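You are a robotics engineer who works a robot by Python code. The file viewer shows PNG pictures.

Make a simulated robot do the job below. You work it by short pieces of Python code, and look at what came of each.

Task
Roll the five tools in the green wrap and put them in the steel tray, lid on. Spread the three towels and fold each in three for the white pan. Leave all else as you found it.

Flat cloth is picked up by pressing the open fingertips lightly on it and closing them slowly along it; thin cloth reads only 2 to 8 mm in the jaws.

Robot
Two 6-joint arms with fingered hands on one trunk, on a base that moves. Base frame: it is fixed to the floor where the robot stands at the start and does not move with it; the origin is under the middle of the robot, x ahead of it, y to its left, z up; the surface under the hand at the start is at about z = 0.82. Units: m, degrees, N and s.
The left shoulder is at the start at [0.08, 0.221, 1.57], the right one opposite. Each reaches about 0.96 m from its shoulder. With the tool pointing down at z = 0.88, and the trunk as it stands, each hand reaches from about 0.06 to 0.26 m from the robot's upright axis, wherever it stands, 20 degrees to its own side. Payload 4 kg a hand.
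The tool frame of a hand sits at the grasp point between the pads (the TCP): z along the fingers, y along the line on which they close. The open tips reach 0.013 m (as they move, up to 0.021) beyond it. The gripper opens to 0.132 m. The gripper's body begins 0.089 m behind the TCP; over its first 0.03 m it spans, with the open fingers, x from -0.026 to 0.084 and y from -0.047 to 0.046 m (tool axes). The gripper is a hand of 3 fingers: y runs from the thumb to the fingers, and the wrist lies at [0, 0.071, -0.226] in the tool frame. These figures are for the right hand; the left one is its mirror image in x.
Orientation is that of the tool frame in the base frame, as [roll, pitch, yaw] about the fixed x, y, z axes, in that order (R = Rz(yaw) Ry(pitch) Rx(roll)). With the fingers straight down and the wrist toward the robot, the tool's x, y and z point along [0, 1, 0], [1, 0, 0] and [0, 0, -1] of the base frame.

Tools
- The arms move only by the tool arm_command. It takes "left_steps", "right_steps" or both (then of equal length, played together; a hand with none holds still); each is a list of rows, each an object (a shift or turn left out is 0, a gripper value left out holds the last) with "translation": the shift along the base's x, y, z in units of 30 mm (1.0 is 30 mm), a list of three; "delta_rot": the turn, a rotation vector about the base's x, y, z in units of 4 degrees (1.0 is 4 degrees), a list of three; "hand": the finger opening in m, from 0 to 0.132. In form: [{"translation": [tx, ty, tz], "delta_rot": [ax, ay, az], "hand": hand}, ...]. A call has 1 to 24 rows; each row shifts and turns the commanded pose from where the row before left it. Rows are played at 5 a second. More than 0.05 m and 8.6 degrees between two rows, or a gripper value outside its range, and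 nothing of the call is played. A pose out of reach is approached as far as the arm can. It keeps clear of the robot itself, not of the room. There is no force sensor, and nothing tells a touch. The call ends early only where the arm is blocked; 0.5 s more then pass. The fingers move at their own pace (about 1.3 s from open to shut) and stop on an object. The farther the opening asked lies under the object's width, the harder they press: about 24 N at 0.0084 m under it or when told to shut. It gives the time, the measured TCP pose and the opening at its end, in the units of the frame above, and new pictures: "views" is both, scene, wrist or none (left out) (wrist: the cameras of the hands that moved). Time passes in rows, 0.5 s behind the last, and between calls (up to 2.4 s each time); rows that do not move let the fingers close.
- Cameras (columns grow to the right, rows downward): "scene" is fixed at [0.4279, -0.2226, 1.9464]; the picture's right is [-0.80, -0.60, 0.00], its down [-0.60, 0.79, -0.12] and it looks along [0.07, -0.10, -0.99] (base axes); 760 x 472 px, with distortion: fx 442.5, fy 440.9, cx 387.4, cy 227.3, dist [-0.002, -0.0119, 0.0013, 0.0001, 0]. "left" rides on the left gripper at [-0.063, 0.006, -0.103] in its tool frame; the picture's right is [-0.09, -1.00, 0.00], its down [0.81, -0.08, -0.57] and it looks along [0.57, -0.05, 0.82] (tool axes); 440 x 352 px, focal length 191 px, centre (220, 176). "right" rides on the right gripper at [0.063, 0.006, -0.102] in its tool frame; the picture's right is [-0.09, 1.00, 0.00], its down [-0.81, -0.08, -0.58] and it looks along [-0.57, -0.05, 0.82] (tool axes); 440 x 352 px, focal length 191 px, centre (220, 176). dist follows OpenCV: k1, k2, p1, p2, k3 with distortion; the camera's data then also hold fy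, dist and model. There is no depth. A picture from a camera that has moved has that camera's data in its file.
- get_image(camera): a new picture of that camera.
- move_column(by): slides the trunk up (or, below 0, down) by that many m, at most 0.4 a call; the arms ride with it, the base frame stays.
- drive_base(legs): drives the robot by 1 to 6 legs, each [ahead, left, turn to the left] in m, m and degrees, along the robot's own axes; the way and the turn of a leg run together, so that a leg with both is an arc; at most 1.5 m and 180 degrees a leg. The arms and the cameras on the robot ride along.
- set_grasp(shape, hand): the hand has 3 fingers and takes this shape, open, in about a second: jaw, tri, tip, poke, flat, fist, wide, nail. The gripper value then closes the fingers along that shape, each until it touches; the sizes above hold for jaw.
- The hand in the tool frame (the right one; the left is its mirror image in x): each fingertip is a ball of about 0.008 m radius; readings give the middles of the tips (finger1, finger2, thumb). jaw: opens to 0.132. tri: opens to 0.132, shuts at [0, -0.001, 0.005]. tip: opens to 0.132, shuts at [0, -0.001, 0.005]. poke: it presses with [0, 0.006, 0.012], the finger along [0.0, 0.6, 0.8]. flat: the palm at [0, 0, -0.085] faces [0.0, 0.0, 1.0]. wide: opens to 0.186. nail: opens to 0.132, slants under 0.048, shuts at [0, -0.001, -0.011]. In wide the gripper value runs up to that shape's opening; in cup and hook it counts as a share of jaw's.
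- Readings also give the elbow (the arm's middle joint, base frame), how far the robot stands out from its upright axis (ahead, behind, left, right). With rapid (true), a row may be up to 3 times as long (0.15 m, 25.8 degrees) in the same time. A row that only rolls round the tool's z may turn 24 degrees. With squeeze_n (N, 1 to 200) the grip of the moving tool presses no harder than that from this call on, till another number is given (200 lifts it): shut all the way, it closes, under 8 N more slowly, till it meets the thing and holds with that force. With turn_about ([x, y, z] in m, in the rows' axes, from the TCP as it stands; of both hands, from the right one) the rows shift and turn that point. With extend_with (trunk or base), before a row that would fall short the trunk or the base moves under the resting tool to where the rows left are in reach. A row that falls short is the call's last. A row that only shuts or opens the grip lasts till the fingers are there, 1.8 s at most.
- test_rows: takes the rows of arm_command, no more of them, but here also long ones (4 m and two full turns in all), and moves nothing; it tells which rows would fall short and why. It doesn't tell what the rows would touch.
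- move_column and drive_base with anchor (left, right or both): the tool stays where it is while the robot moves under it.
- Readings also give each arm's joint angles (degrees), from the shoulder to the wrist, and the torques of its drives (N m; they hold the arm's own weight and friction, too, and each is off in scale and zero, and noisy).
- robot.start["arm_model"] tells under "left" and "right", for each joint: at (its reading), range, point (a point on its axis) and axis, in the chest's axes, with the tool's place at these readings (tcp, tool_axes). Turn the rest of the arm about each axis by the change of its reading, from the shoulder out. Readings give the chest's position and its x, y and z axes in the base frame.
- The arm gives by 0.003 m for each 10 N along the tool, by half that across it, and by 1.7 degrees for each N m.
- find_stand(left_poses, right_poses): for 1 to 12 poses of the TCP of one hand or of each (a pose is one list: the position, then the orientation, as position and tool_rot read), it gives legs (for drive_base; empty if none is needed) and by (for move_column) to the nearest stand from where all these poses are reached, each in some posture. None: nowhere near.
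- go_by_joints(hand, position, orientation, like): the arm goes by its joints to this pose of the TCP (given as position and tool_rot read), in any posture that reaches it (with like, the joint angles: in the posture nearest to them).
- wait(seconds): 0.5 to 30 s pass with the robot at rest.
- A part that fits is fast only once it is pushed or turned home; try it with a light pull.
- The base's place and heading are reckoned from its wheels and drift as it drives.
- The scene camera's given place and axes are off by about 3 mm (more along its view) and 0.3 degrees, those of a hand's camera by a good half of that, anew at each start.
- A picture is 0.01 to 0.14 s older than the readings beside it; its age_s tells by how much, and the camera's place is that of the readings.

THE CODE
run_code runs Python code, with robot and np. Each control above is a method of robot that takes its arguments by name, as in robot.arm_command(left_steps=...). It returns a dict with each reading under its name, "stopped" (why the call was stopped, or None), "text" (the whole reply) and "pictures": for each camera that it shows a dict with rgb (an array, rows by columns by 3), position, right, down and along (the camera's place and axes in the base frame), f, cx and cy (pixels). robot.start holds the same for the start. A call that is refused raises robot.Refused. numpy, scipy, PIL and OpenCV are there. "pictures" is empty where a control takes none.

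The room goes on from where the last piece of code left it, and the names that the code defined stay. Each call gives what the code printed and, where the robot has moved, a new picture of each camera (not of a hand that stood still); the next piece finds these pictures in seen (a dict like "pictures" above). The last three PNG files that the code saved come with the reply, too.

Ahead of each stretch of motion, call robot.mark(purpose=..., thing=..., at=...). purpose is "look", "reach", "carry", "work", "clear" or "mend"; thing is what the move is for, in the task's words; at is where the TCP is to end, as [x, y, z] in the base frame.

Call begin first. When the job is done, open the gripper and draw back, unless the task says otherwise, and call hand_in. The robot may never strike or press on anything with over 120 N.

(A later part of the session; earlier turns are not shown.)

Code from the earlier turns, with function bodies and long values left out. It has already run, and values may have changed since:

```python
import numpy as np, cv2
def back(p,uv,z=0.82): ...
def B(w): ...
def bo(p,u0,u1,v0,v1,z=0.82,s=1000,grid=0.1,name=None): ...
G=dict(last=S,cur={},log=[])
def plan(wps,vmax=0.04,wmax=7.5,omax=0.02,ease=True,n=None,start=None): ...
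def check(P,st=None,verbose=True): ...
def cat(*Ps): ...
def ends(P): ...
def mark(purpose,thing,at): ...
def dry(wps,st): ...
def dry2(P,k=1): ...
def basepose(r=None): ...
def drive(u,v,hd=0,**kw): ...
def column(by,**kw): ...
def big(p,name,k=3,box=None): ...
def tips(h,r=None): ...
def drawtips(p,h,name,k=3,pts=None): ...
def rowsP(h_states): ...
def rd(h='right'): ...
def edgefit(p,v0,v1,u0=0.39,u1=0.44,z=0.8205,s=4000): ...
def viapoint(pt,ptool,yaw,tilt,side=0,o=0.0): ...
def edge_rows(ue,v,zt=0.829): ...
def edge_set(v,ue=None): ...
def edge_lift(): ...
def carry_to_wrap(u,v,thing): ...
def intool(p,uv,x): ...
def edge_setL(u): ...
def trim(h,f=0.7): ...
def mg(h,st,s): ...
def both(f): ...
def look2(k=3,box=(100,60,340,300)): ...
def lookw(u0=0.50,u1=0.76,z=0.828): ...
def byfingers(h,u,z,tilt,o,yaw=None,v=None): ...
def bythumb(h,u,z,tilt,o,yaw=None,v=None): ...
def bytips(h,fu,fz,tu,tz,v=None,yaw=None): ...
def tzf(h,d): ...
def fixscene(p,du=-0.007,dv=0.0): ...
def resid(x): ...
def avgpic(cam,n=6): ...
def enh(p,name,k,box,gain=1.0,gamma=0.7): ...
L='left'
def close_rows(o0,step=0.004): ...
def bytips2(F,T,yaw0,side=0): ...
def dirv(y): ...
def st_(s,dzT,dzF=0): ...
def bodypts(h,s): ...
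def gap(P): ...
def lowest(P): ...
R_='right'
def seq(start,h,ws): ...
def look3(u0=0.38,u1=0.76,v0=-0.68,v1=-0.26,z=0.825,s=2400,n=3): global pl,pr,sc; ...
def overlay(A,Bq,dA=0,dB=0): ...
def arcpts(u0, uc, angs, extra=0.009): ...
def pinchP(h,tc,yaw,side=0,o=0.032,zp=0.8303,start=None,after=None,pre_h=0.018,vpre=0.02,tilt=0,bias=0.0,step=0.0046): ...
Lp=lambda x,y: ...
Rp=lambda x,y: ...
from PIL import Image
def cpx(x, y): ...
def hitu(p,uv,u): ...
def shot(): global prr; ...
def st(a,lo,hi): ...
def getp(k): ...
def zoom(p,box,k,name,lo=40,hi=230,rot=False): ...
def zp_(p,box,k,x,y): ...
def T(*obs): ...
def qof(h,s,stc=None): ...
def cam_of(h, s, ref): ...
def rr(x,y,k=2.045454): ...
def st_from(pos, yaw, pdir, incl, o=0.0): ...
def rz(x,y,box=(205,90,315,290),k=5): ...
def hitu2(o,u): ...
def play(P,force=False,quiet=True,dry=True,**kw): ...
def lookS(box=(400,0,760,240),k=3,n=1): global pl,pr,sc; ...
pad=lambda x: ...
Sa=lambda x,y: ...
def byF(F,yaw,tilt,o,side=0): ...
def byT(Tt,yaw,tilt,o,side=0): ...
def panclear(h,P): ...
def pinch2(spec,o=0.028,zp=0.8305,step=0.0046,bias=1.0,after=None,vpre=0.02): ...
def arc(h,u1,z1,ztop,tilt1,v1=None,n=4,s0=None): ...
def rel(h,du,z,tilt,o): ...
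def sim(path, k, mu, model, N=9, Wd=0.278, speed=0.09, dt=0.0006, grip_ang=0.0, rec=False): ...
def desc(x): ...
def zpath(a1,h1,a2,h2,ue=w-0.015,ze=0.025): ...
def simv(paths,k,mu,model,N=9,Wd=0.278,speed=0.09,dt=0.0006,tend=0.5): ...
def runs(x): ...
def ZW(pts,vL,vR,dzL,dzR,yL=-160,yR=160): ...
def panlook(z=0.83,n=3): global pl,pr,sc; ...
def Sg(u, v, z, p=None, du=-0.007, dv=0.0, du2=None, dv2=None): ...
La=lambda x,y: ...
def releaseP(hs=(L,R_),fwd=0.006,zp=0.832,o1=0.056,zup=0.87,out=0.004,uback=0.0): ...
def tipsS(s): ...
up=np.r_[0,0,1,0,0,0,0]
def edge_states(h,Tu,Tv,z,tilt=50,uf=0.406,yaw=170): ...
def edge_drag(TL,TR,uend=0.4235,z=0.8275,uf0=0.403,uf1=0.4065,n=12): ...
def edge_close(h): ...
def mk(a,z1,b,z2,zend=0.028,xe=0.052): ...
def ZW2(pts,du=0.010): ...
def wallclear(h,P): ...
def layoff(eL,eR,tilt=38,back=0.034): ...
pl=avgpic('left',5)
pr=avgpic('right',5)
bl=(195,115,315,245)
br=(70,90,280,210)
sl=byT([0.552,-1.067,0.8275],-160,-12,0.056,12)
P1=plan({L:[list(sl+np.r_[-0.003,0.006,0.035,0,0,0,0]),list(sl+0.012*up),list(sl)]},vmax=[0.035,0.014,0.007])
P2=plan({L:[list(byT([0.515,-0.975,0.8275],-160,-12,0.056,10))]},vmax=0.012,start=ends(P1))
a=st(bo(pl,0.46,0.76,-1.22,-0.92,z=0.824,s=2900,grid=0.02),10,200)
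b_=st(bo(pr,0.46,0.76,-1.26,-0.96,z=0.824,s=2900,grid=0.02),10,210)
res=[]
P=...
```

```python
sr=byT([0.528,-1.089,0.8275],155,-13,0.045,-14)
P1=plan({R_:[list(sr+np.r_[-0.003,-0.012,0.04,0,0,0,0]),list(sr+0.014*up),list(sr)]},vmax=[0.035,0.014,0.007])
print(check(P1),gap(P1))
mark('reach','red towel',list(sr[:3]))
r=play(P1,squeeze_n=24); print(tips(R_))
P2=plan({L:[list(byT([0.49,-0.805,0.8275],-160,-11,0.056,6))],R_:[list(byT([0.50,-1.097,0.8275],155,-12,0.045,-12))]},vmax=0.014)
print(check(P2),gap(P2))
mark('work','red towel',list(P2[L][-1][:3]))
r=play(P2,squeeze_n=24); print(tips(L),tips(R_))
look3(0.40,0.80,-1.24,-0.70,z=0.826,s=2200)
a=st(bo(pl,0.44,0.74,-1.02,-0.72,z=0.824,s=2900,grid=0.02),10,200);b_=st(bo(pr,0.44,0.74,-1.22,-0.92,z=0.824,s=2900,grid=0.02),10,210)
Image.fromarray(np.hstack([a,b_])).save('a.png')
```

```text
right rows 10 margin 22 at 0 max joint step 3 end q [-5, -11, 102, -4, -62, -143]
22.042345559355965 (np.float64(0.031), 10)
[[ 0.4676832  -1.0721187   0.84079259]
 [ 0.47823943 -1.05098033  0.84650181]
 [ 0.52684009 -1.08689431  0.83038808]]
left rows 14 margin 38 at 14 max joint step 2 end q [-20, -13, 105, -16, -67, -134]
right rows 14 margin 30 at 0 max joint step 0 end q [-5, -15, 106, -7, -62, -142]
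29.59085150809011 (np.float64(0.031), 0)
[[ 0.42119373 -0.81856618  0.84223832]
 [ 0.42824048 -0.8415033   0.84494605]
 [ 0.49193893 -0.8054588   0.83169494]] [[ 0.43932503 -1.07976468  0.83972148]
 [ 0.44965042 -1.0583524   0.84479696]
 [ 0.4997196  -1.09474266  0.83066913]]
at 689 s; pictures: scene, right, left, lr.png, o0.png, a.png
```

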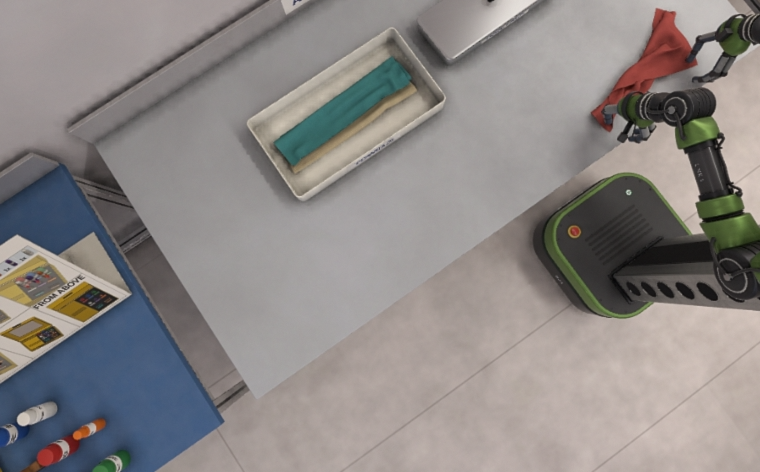

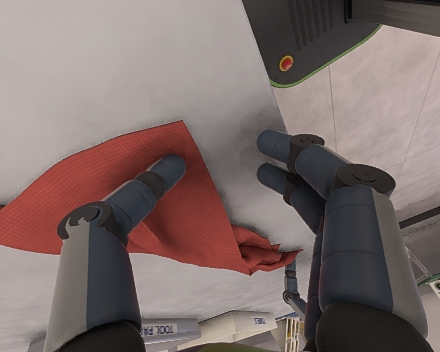

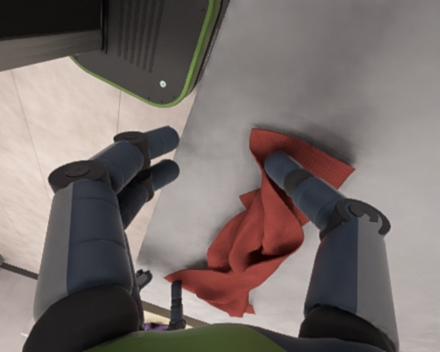

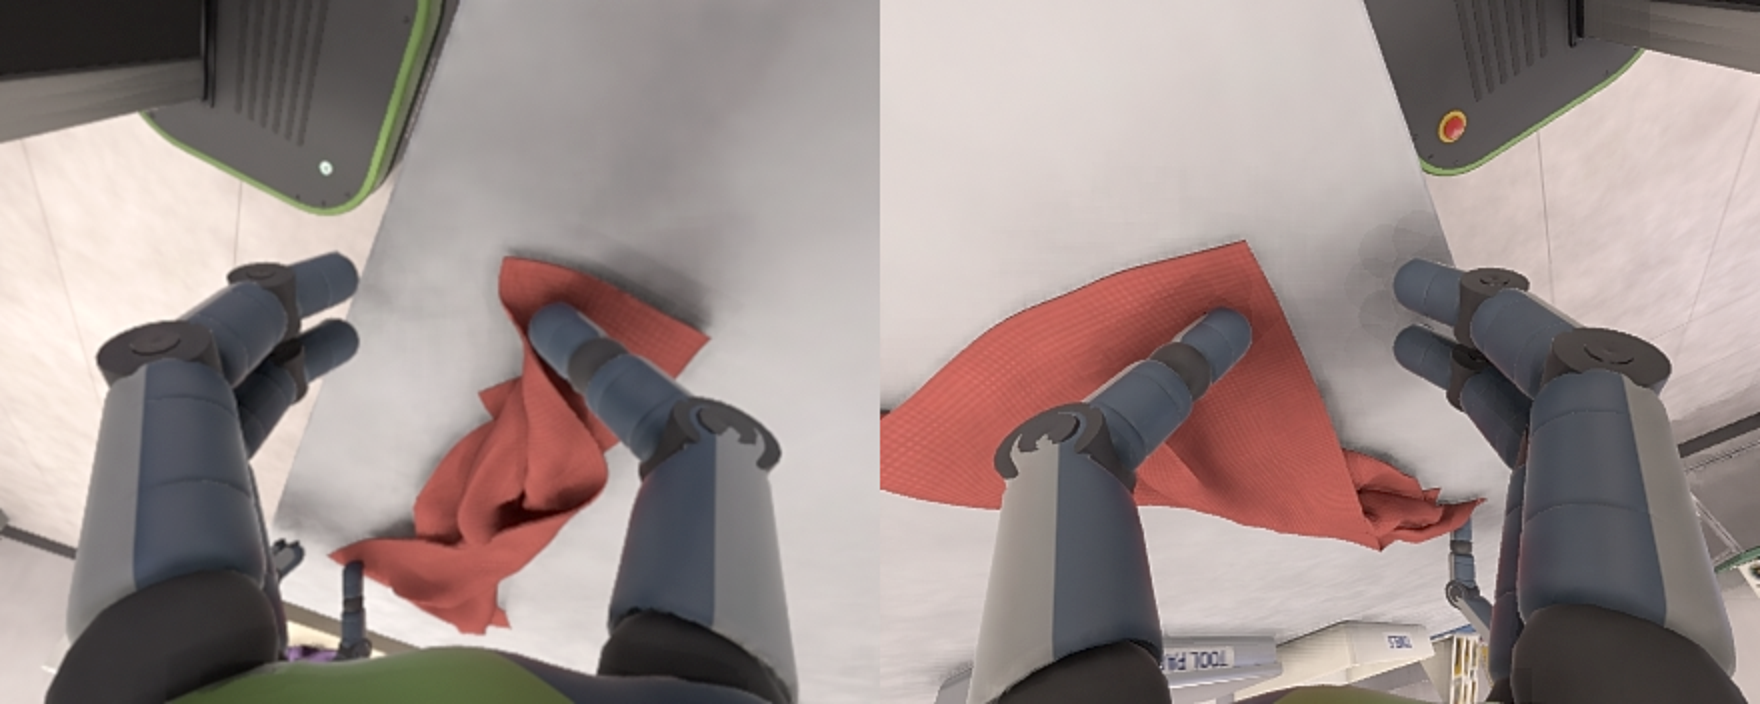

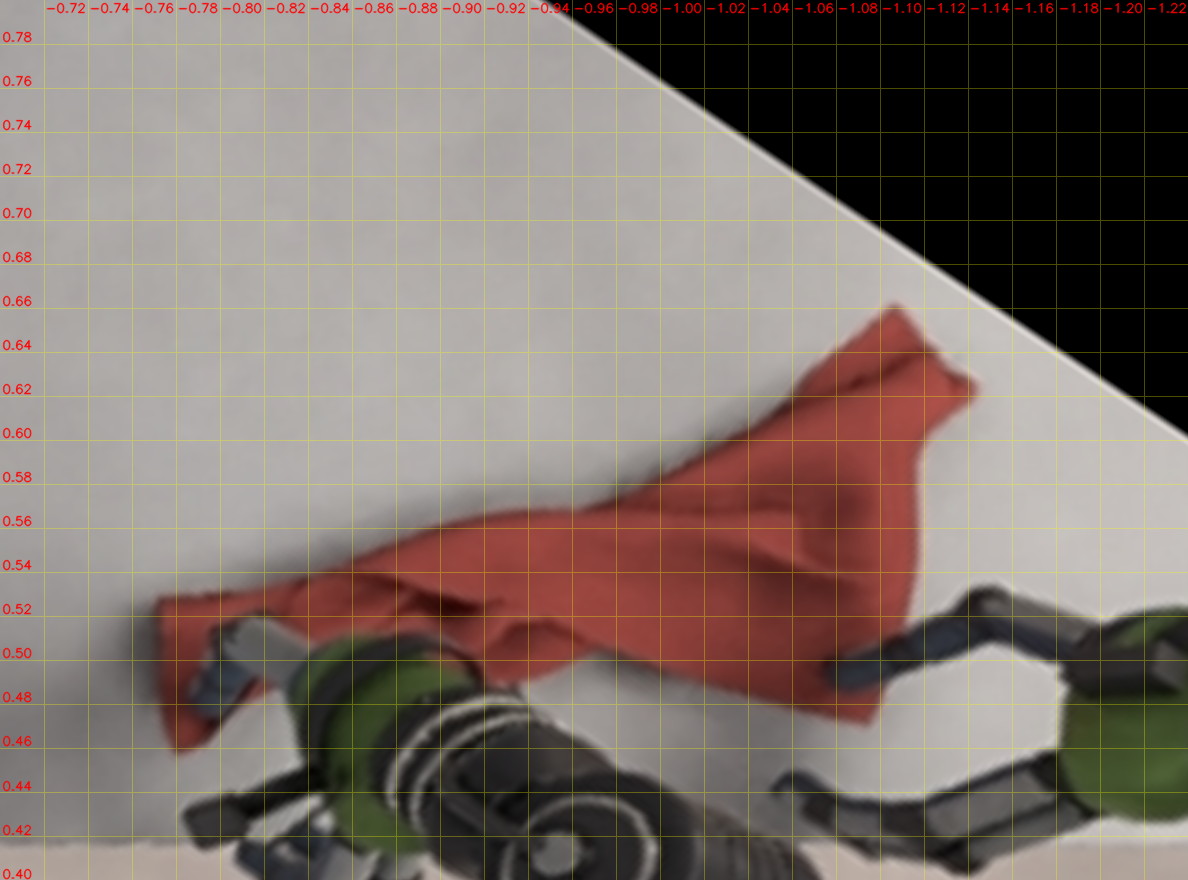

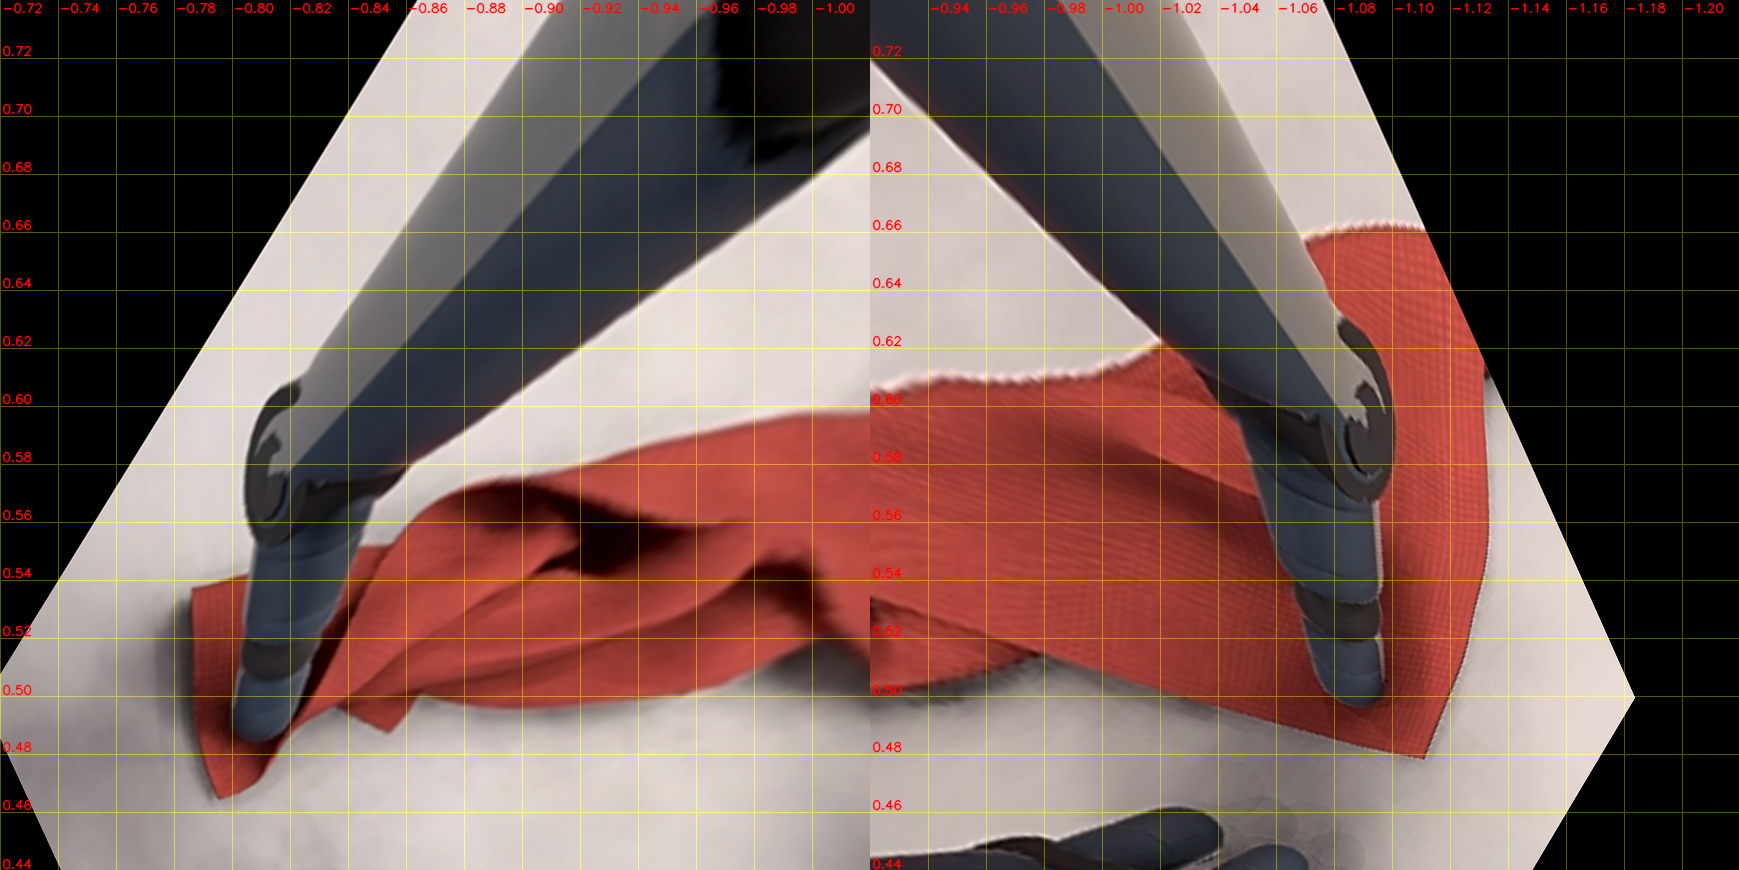

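```python
P2=plan({L:[list(byT([0.468,-0.752,0.8275],-160,-10,0.056,6))],R_:[list(byT([0.468,-1.097,0.8275],158,-11,0.05,-10))]},vmax=0.009)
print(check(P2),gap(P2))
mark('work','red towel',list(P2[L][-1][:3]))
r=play(P2,squeeze_n=24); print(tips(L),tips(R_))
look3(0.40,0.80,-1.24,-0.68,z=0.826,s=2200)
a=st(bo(pl,0.40,0.70,-1.0,-0.70,z=0.824,s=2900,grid=0.02),10,200);b_=st(bo(pr,0.40,0.70,-1.2,-0.9,z=0.824,s=2900,grid=0.02),10,210)
Image.fromarray(np.hstack([a,b_])).save('a.png')
```

```text
left rows 8 margin 29 at 8 max joint step 1 end q [-11, -19, 110, -12, -63, -143]
right rows 8 margin 28 at 8 max joint step 1 end q [-8, -20, 110, -8, -61, -144]
28.4012098185041 (np.float64(0.194), 0)
[[ 0.39777256 -0.76448378  0.84143119]
 [ 0.40473925 -0.78744688  0.8441258 ]
 [ 0.4686339  -0.75152452  0.83150248]] [[ 0.40453967 -1.08103662  0.84076392]
 [ 0.41339625 -1.06017133  0.84527069]
 [ 0.46906799 -1.09527361  0.83220326]]
at 692 s; pictures: scene, right, left, lr.png, o0.png, a.png
```

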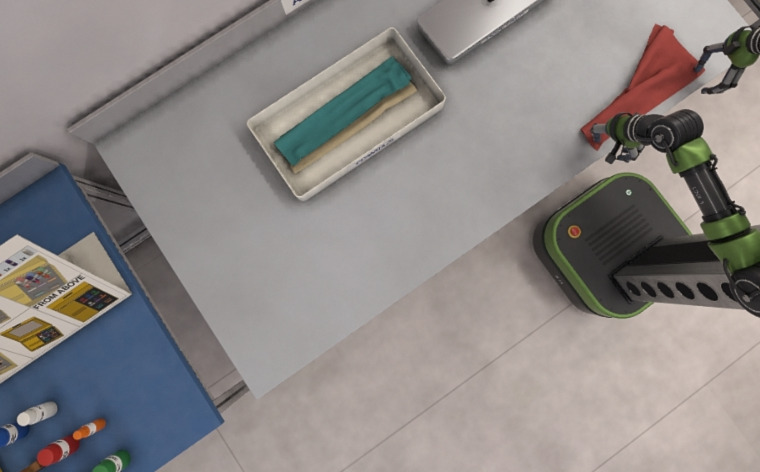

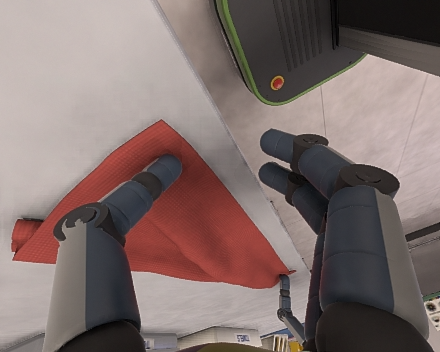

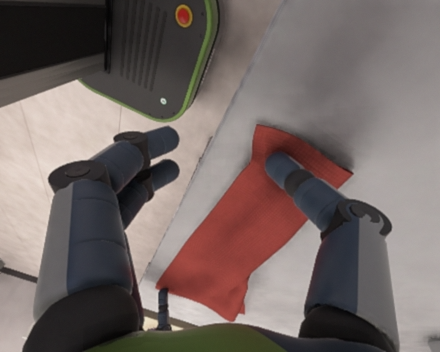

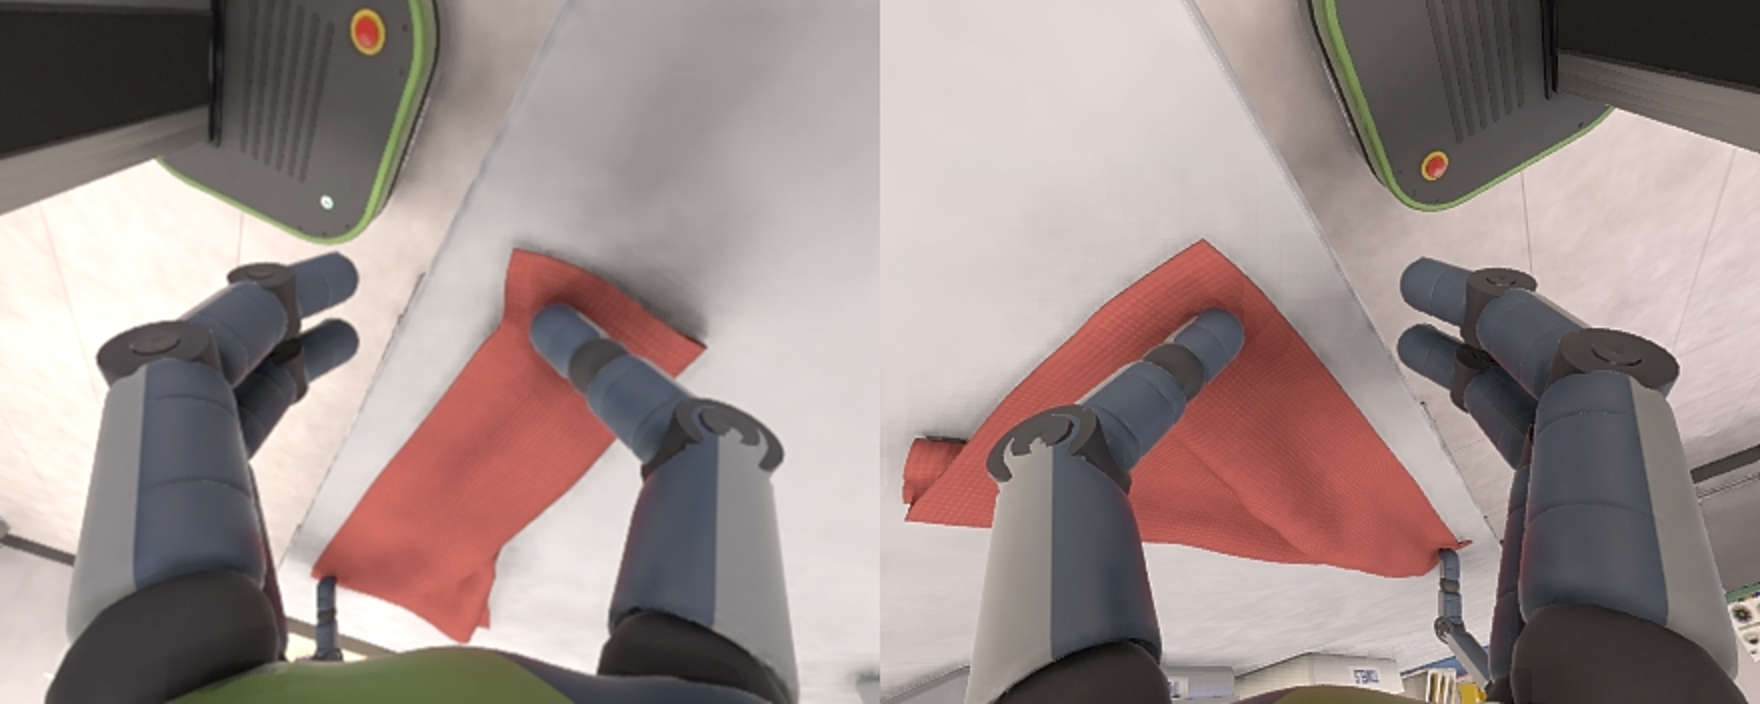

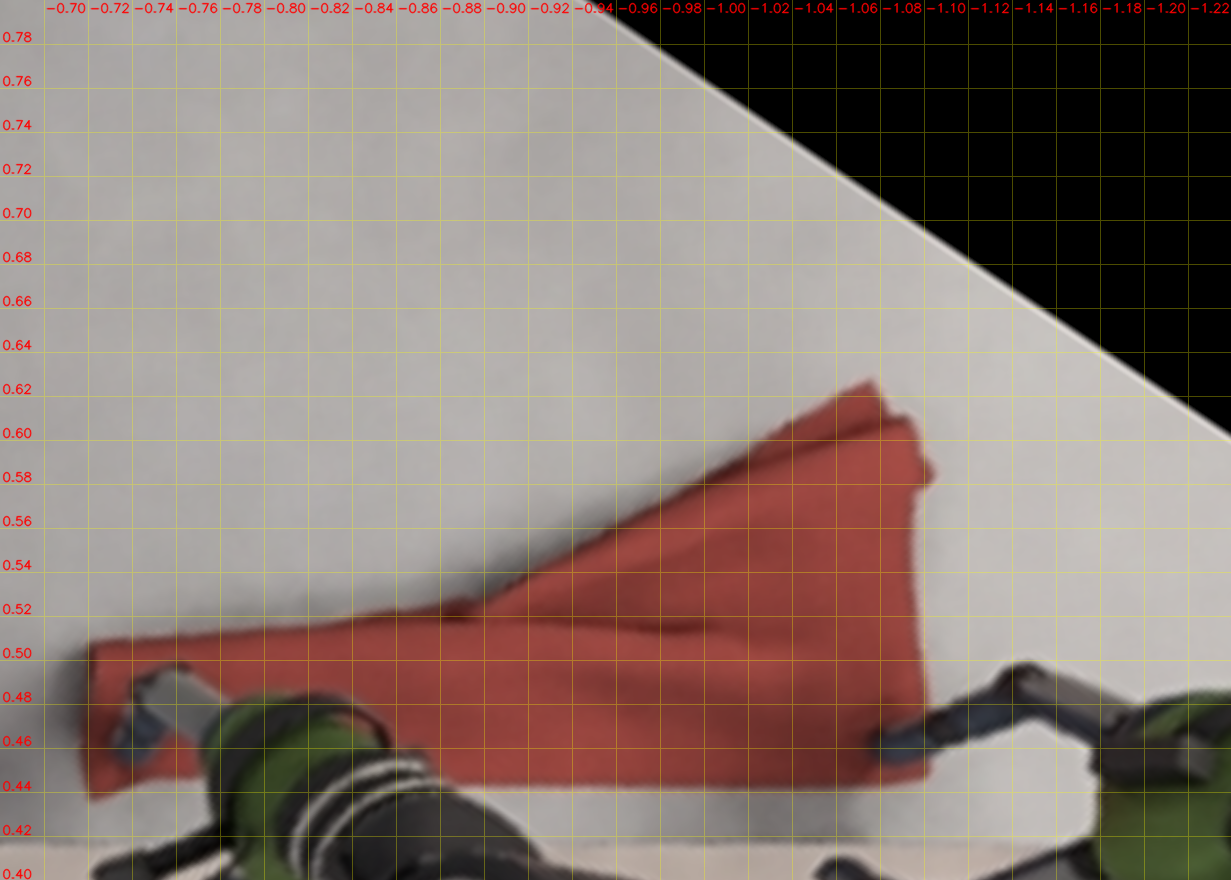

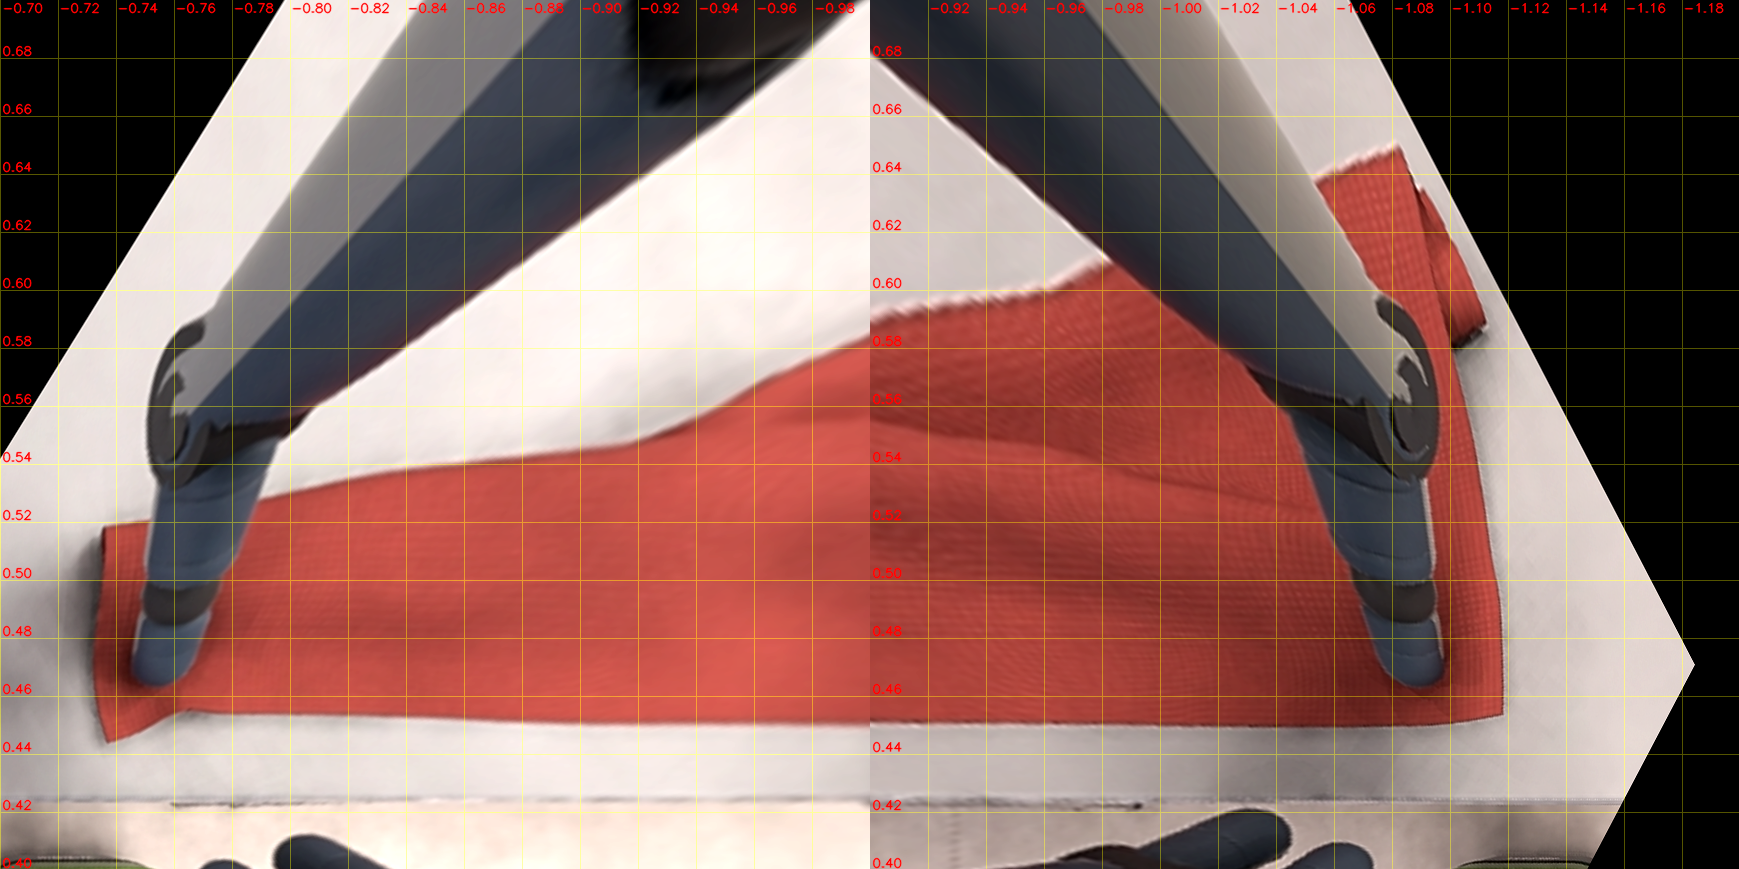

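```python
P1=plan({h:[dict(u=G['cur'][h][0]-0.014)] for h in (L,R_)},vmax=0.007)
e1=ends(P1)
TL,TR=(0.467,-0.757),(0.465,-1.097)
ws={}
for h,(tu,tv) in ((L,TL),(R_,TR)):
    yw=-165 if h==L else 165
    e=edge_states(h,tu,tv,0.848,uf=0.404)
    ws[h]=[list(e1[h]+0.018*up),list(byT([tu-0.006,tv,0.866],yw*162/165,15,0.068,2 if h==L else -3)),list(byT([tu-0.002,tv,0.862],yw*168/165,38,e[6])),list(e)]
P2=plan(ws,vmax=[0.01,0.02,0.02,0.012],wmax=6.5,start=e1)
P=cat(P1,P2);print(check(P),len(P[L]))
for s in P[R_]: print(np.round(tipsS(s)[:,[0,2]].ravel(),3),np.round(s[6],3))
mark('reach','red towel',list(P[R_][-1][:3]))
r=play(P,squeeze_n=24); print(tips(L),tips(R_))
look3(0.36,0.76,-1.24,-0.68,z=0.826,s=2200)
```

```text
left rows 16 margin 29 at 0 max joint step 13 end q [-54, -28, 85, -105, -69, -54]
right rows 16 margin 28 at 0 max joint step 14 end q [-54, -29, 85, -105, -69, -53]
28.5620037872998 17
[0.402 0.837 0.411 0.841 0.468 0.828] 0.05
[0.398 0.837 0.408 0.841 0.464 0.828] 0.05
[0.391 0.837 0.401 0.841 0.458 0.828] 0.05
[0.388 0.837 0.397 0.841 0.454 0.828] 0.05
[0.388 0.843 0.397 0.847 0.454 0.834] 0.05
[0.388 0.853 0.397 0.858 0.454 0.844] 0.05
[0.387 0.855 0.396 0.859 0.454 0.847] 0.051
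[0.384 0.854 0.393 0.857 0.455 0.851] 0.054
[0.381 0.85  0.389 0.853 0.457 0.856] 0.06
[0.378 0.845 0.385 0.847 0.458 0.862] 0.065
[0.377 0.84  0.384 0.841 0.459 0.867] 0.069
[0.378 0.832 0.385 0.832 0.461 0.869] 0.073
[0.381 0.82  0.386 0.82  0.462 0.867] 0.076
[0.385 0.807 0.39  0.807 0.463 0.864] 0.079
[0.391 0.795 0.395 0.795 0.463 0.859] 0.079
[0.399 0.781 0.403 0.781 0.464 0.852] 0.079
[0.403 0.773 0.407 0.773 0.465 0.848] 0.079
[[ 0.40373666 -0.75307154  0.77181666]
 [ 0.40820484 -0.77685853  0.77232077]
 [ 0.46721472 -0.75433524  0.8479686 ]] [[ 0.40233408 -1.09460029  0.77474625]
 [ 0.40623621 -1.07112016  0.77436323]
 [ 0.46402732 -1.09341639  0.84903321]]
at 696 s; pictures: scene, right, left, lr.png, o0.png
```

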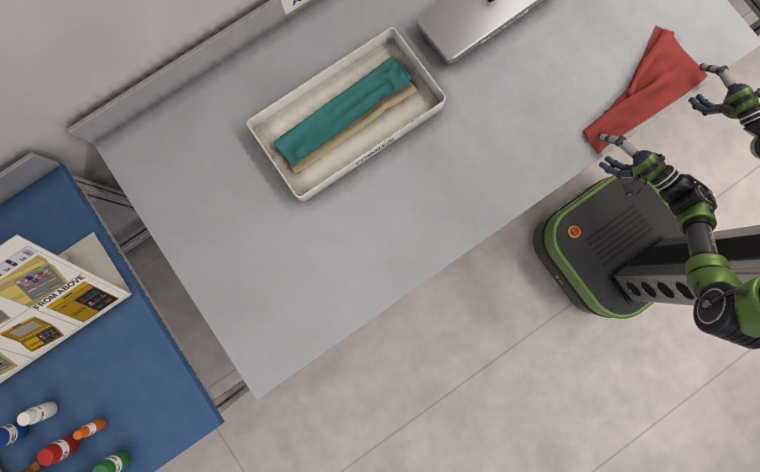

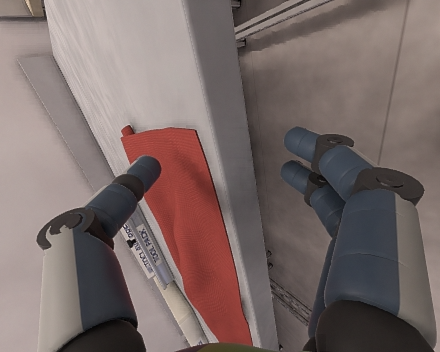

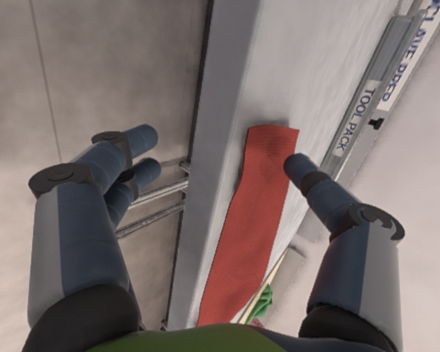

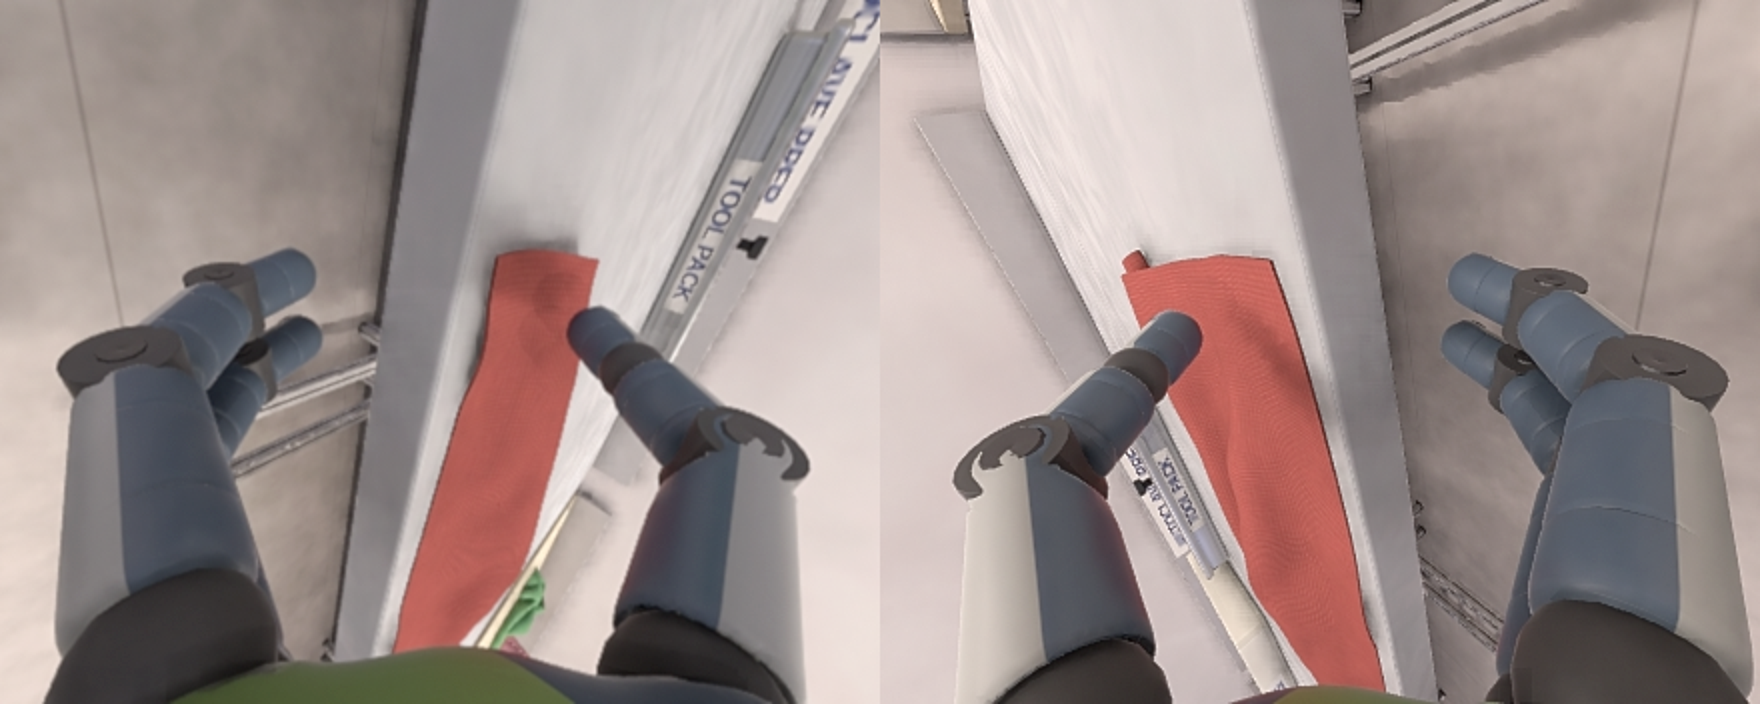

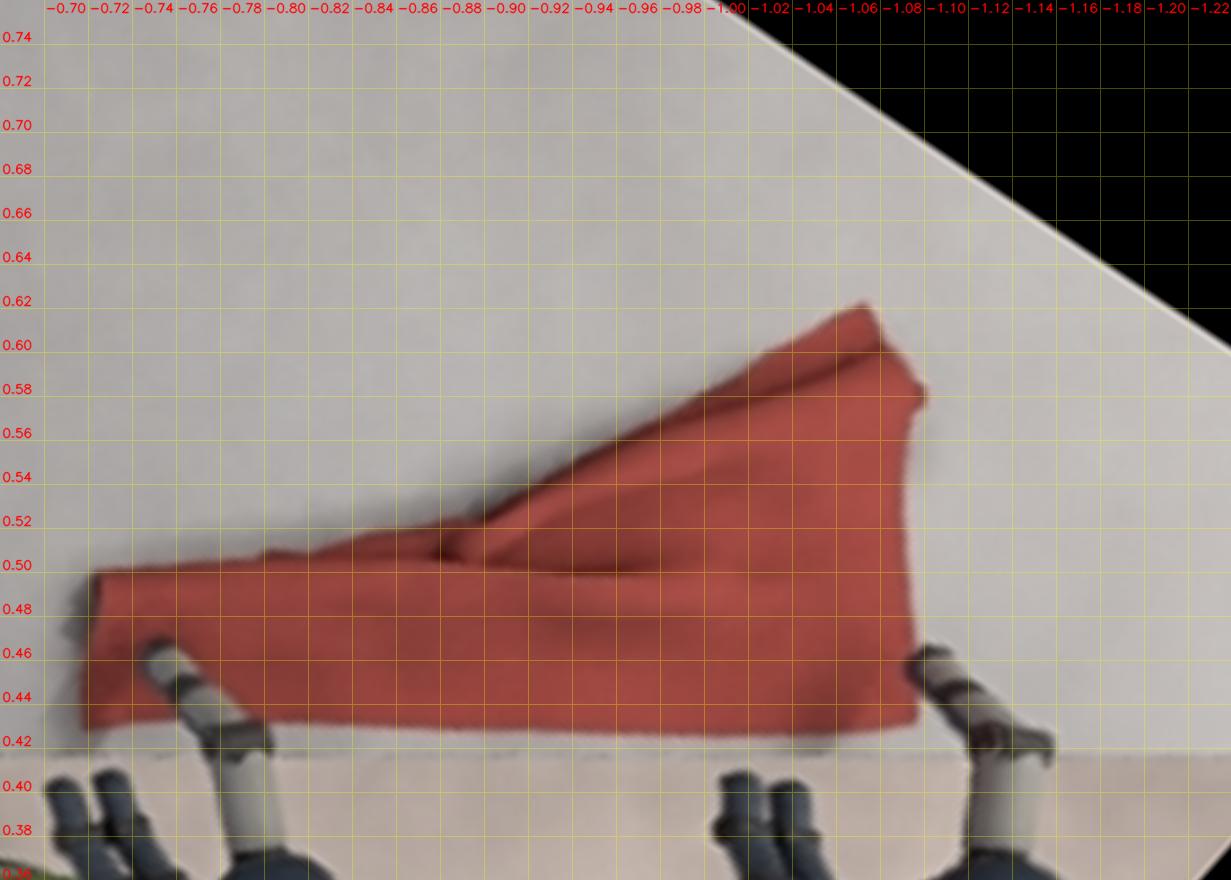

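```python
print('A',[np.round(B(back(*Lp(497,255),z)),4) for z in (0.823,0.827)],'hemL',np.round(B(back(*Lp(487,325),0.824)),4),'edge',np.round(B(back(*Lp(468,250),0.8195)),4))
print('B',[np.round(B(back(*Rp(1272,260),z)),4) for z in (0.823,0.827)],'hemR',np.round(B(back(*Rp(1292,320),0.824)),4),'edge',np.round(B(back(*Rp(1296,250),0.8195)),4))
a=np.array(Image.fromarray(st(pl['rgb'],10,200)[90:220,200:330]).resize((880,880),Image.BICUBIC));b_=np.array(Image.fromarray(st(pr['rgb'],10,200)[90:220,110:240]).resize((880,880),Image.BICUBIC))
Image.fromarray(np.hstack([a,b_])).save('a.png')
```

```text
A [array([ 0.4378, -0.7342,  0.823 ]), array([ 0.4302, -0.7326,  0.827 ])] hemL [ 0.4416 -0.7563  0.824 ] edge [ 0.4279 -0.7334  0.8195]
B [array([ 0.435, -1.111,  0.823]), array([ 0.4278, -1.1128,  0.827 ])] hemR [ 0.4308 -1.0934  0.824 ] edge [ 0.4269 -1.1132  0.8195]
at 696 s; pictures: a.png
```

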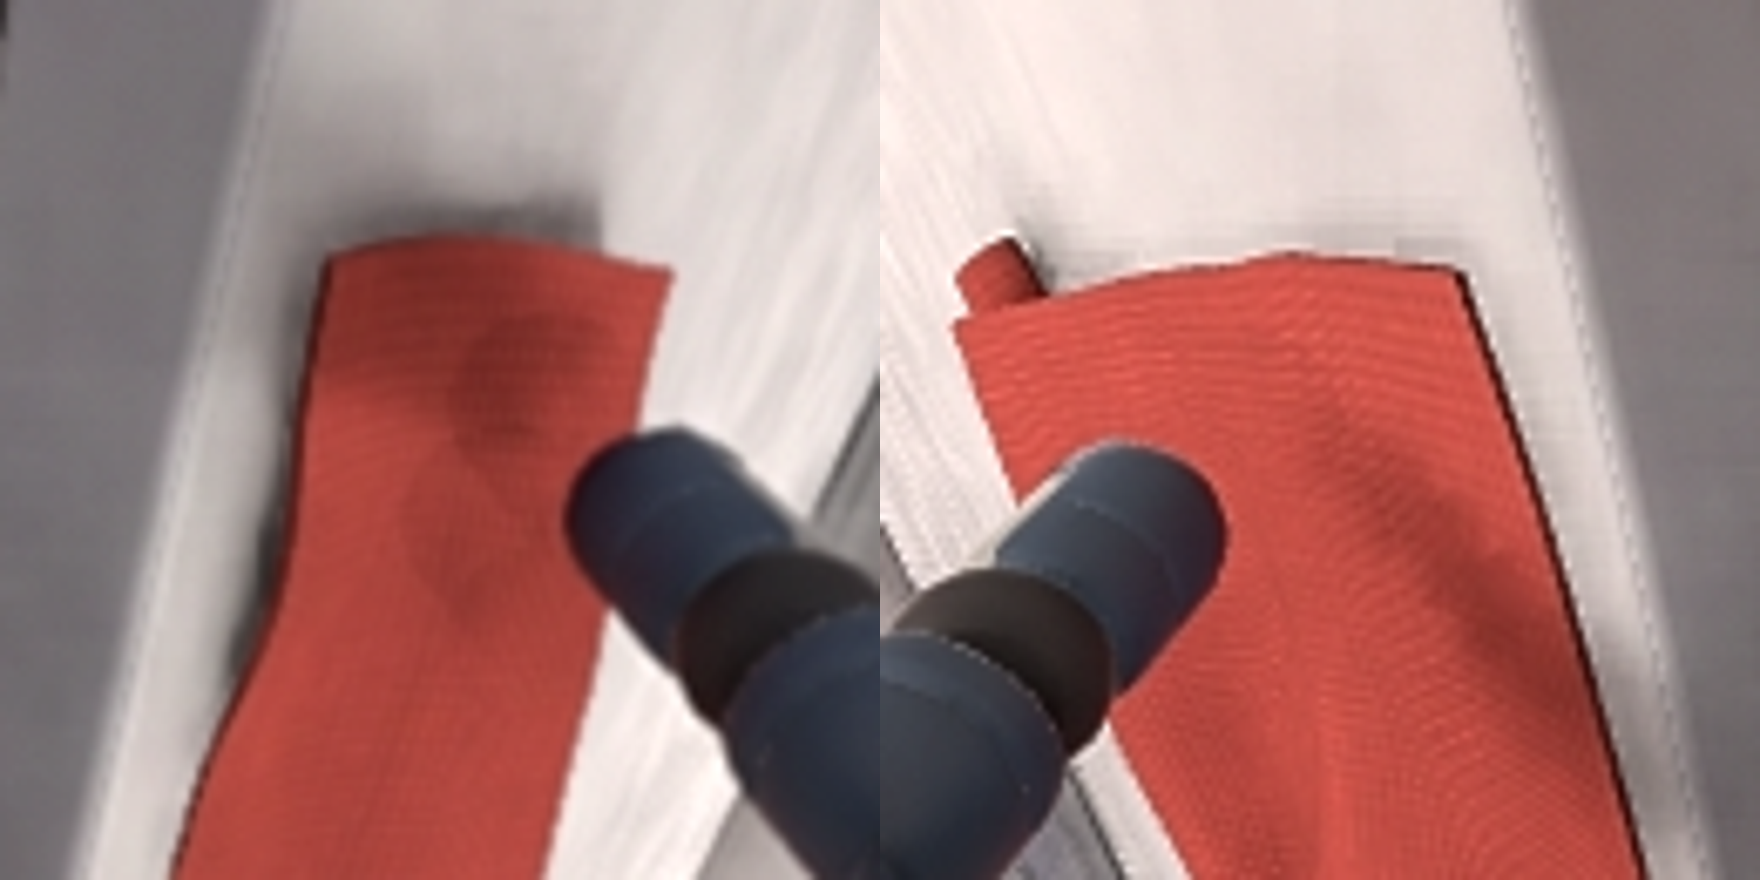

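```python
TL,TR=(0.464,-0.755),(0.462,-1.092)
def edge_drag(TL,TR,uend=0.4235,z=0.8275,uf0=0.403,uf1=0.4065,n=12):
    P={}
    for h,(tu,tv) in ((L,TL),(R_,TR)):
        s0=G['cur'][h]; e=edge_states(h,tu,tv,z,uf=uf0)
        S=[s0,s0+(e-s0)*0.3,s0+(e-s0)*0.65,s0+(e-s0)*0.9,e]
        for i in range(1,n+1):
            f=i/n; S.append(edge_states(h,tu+(uend-tu)*f,tv,z,uf=uf0+(uf1-uf0)*f))
        P[h]=np.array(S)
    return P
P=edge_drag(TL,TR,uend=0.4265,z=0.827,uf0=0.404,uf1=0.4075)
print(check(P),np.round(P[L][:,6],4))
mark('reach','red towel',list(P[R_][-1][:3]))
r=play(P,squeeze_n=24)
print(tips(L));print(tips(R_))
look3(0.36,0.76,-1.24,-0.68,z=0.826,s=2200,n=1)
a=np.array(Image.fromarray(st(pl['rgb'],10,200)[100:230,160:290]).resize((880,880),Image.BICUBIC));b_=np.array(Image.fromarray(st(pr['rgb'],10,200)[100:230,150:280]).resize((880,880),Image.BICUBIC))
Image.fromarray(np.hstack([a,b_])).save('a.png')
```

```text
left rows 16 margin 35 at 16 max joint step 2 end q [-62, -31, 87, -100, -75, -55]
right rows 16 margin 35 at 16 max joint step 2 end q [-62, -31, 87, -100, -75, -55]
35.33556498418761 [0.082  0.0806 0.0789 0.0778 0.0773 0.0719 0.0665 0.0611 0.0557 0.0503 0.0449 0.0395 0.0341 0.0287 0.0233 0.0179 0.0125]
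[[ 0.40452625 -0.74526707  0.80258814]
 [ 0.40881745 -0.76897954  0.80186386]
 [ 0.42787225 -0.75261153  0.83032248]]
[[ 0.40488115 -1.09948492  0.80678111]
 [ 0.40877974 -1.07580093  0.80603971]
 [ 0.42441308 -1.0907079   0.82876923]]
at 701 s; pictures: scene, right, left, lr.png, o0.png, a.png
```

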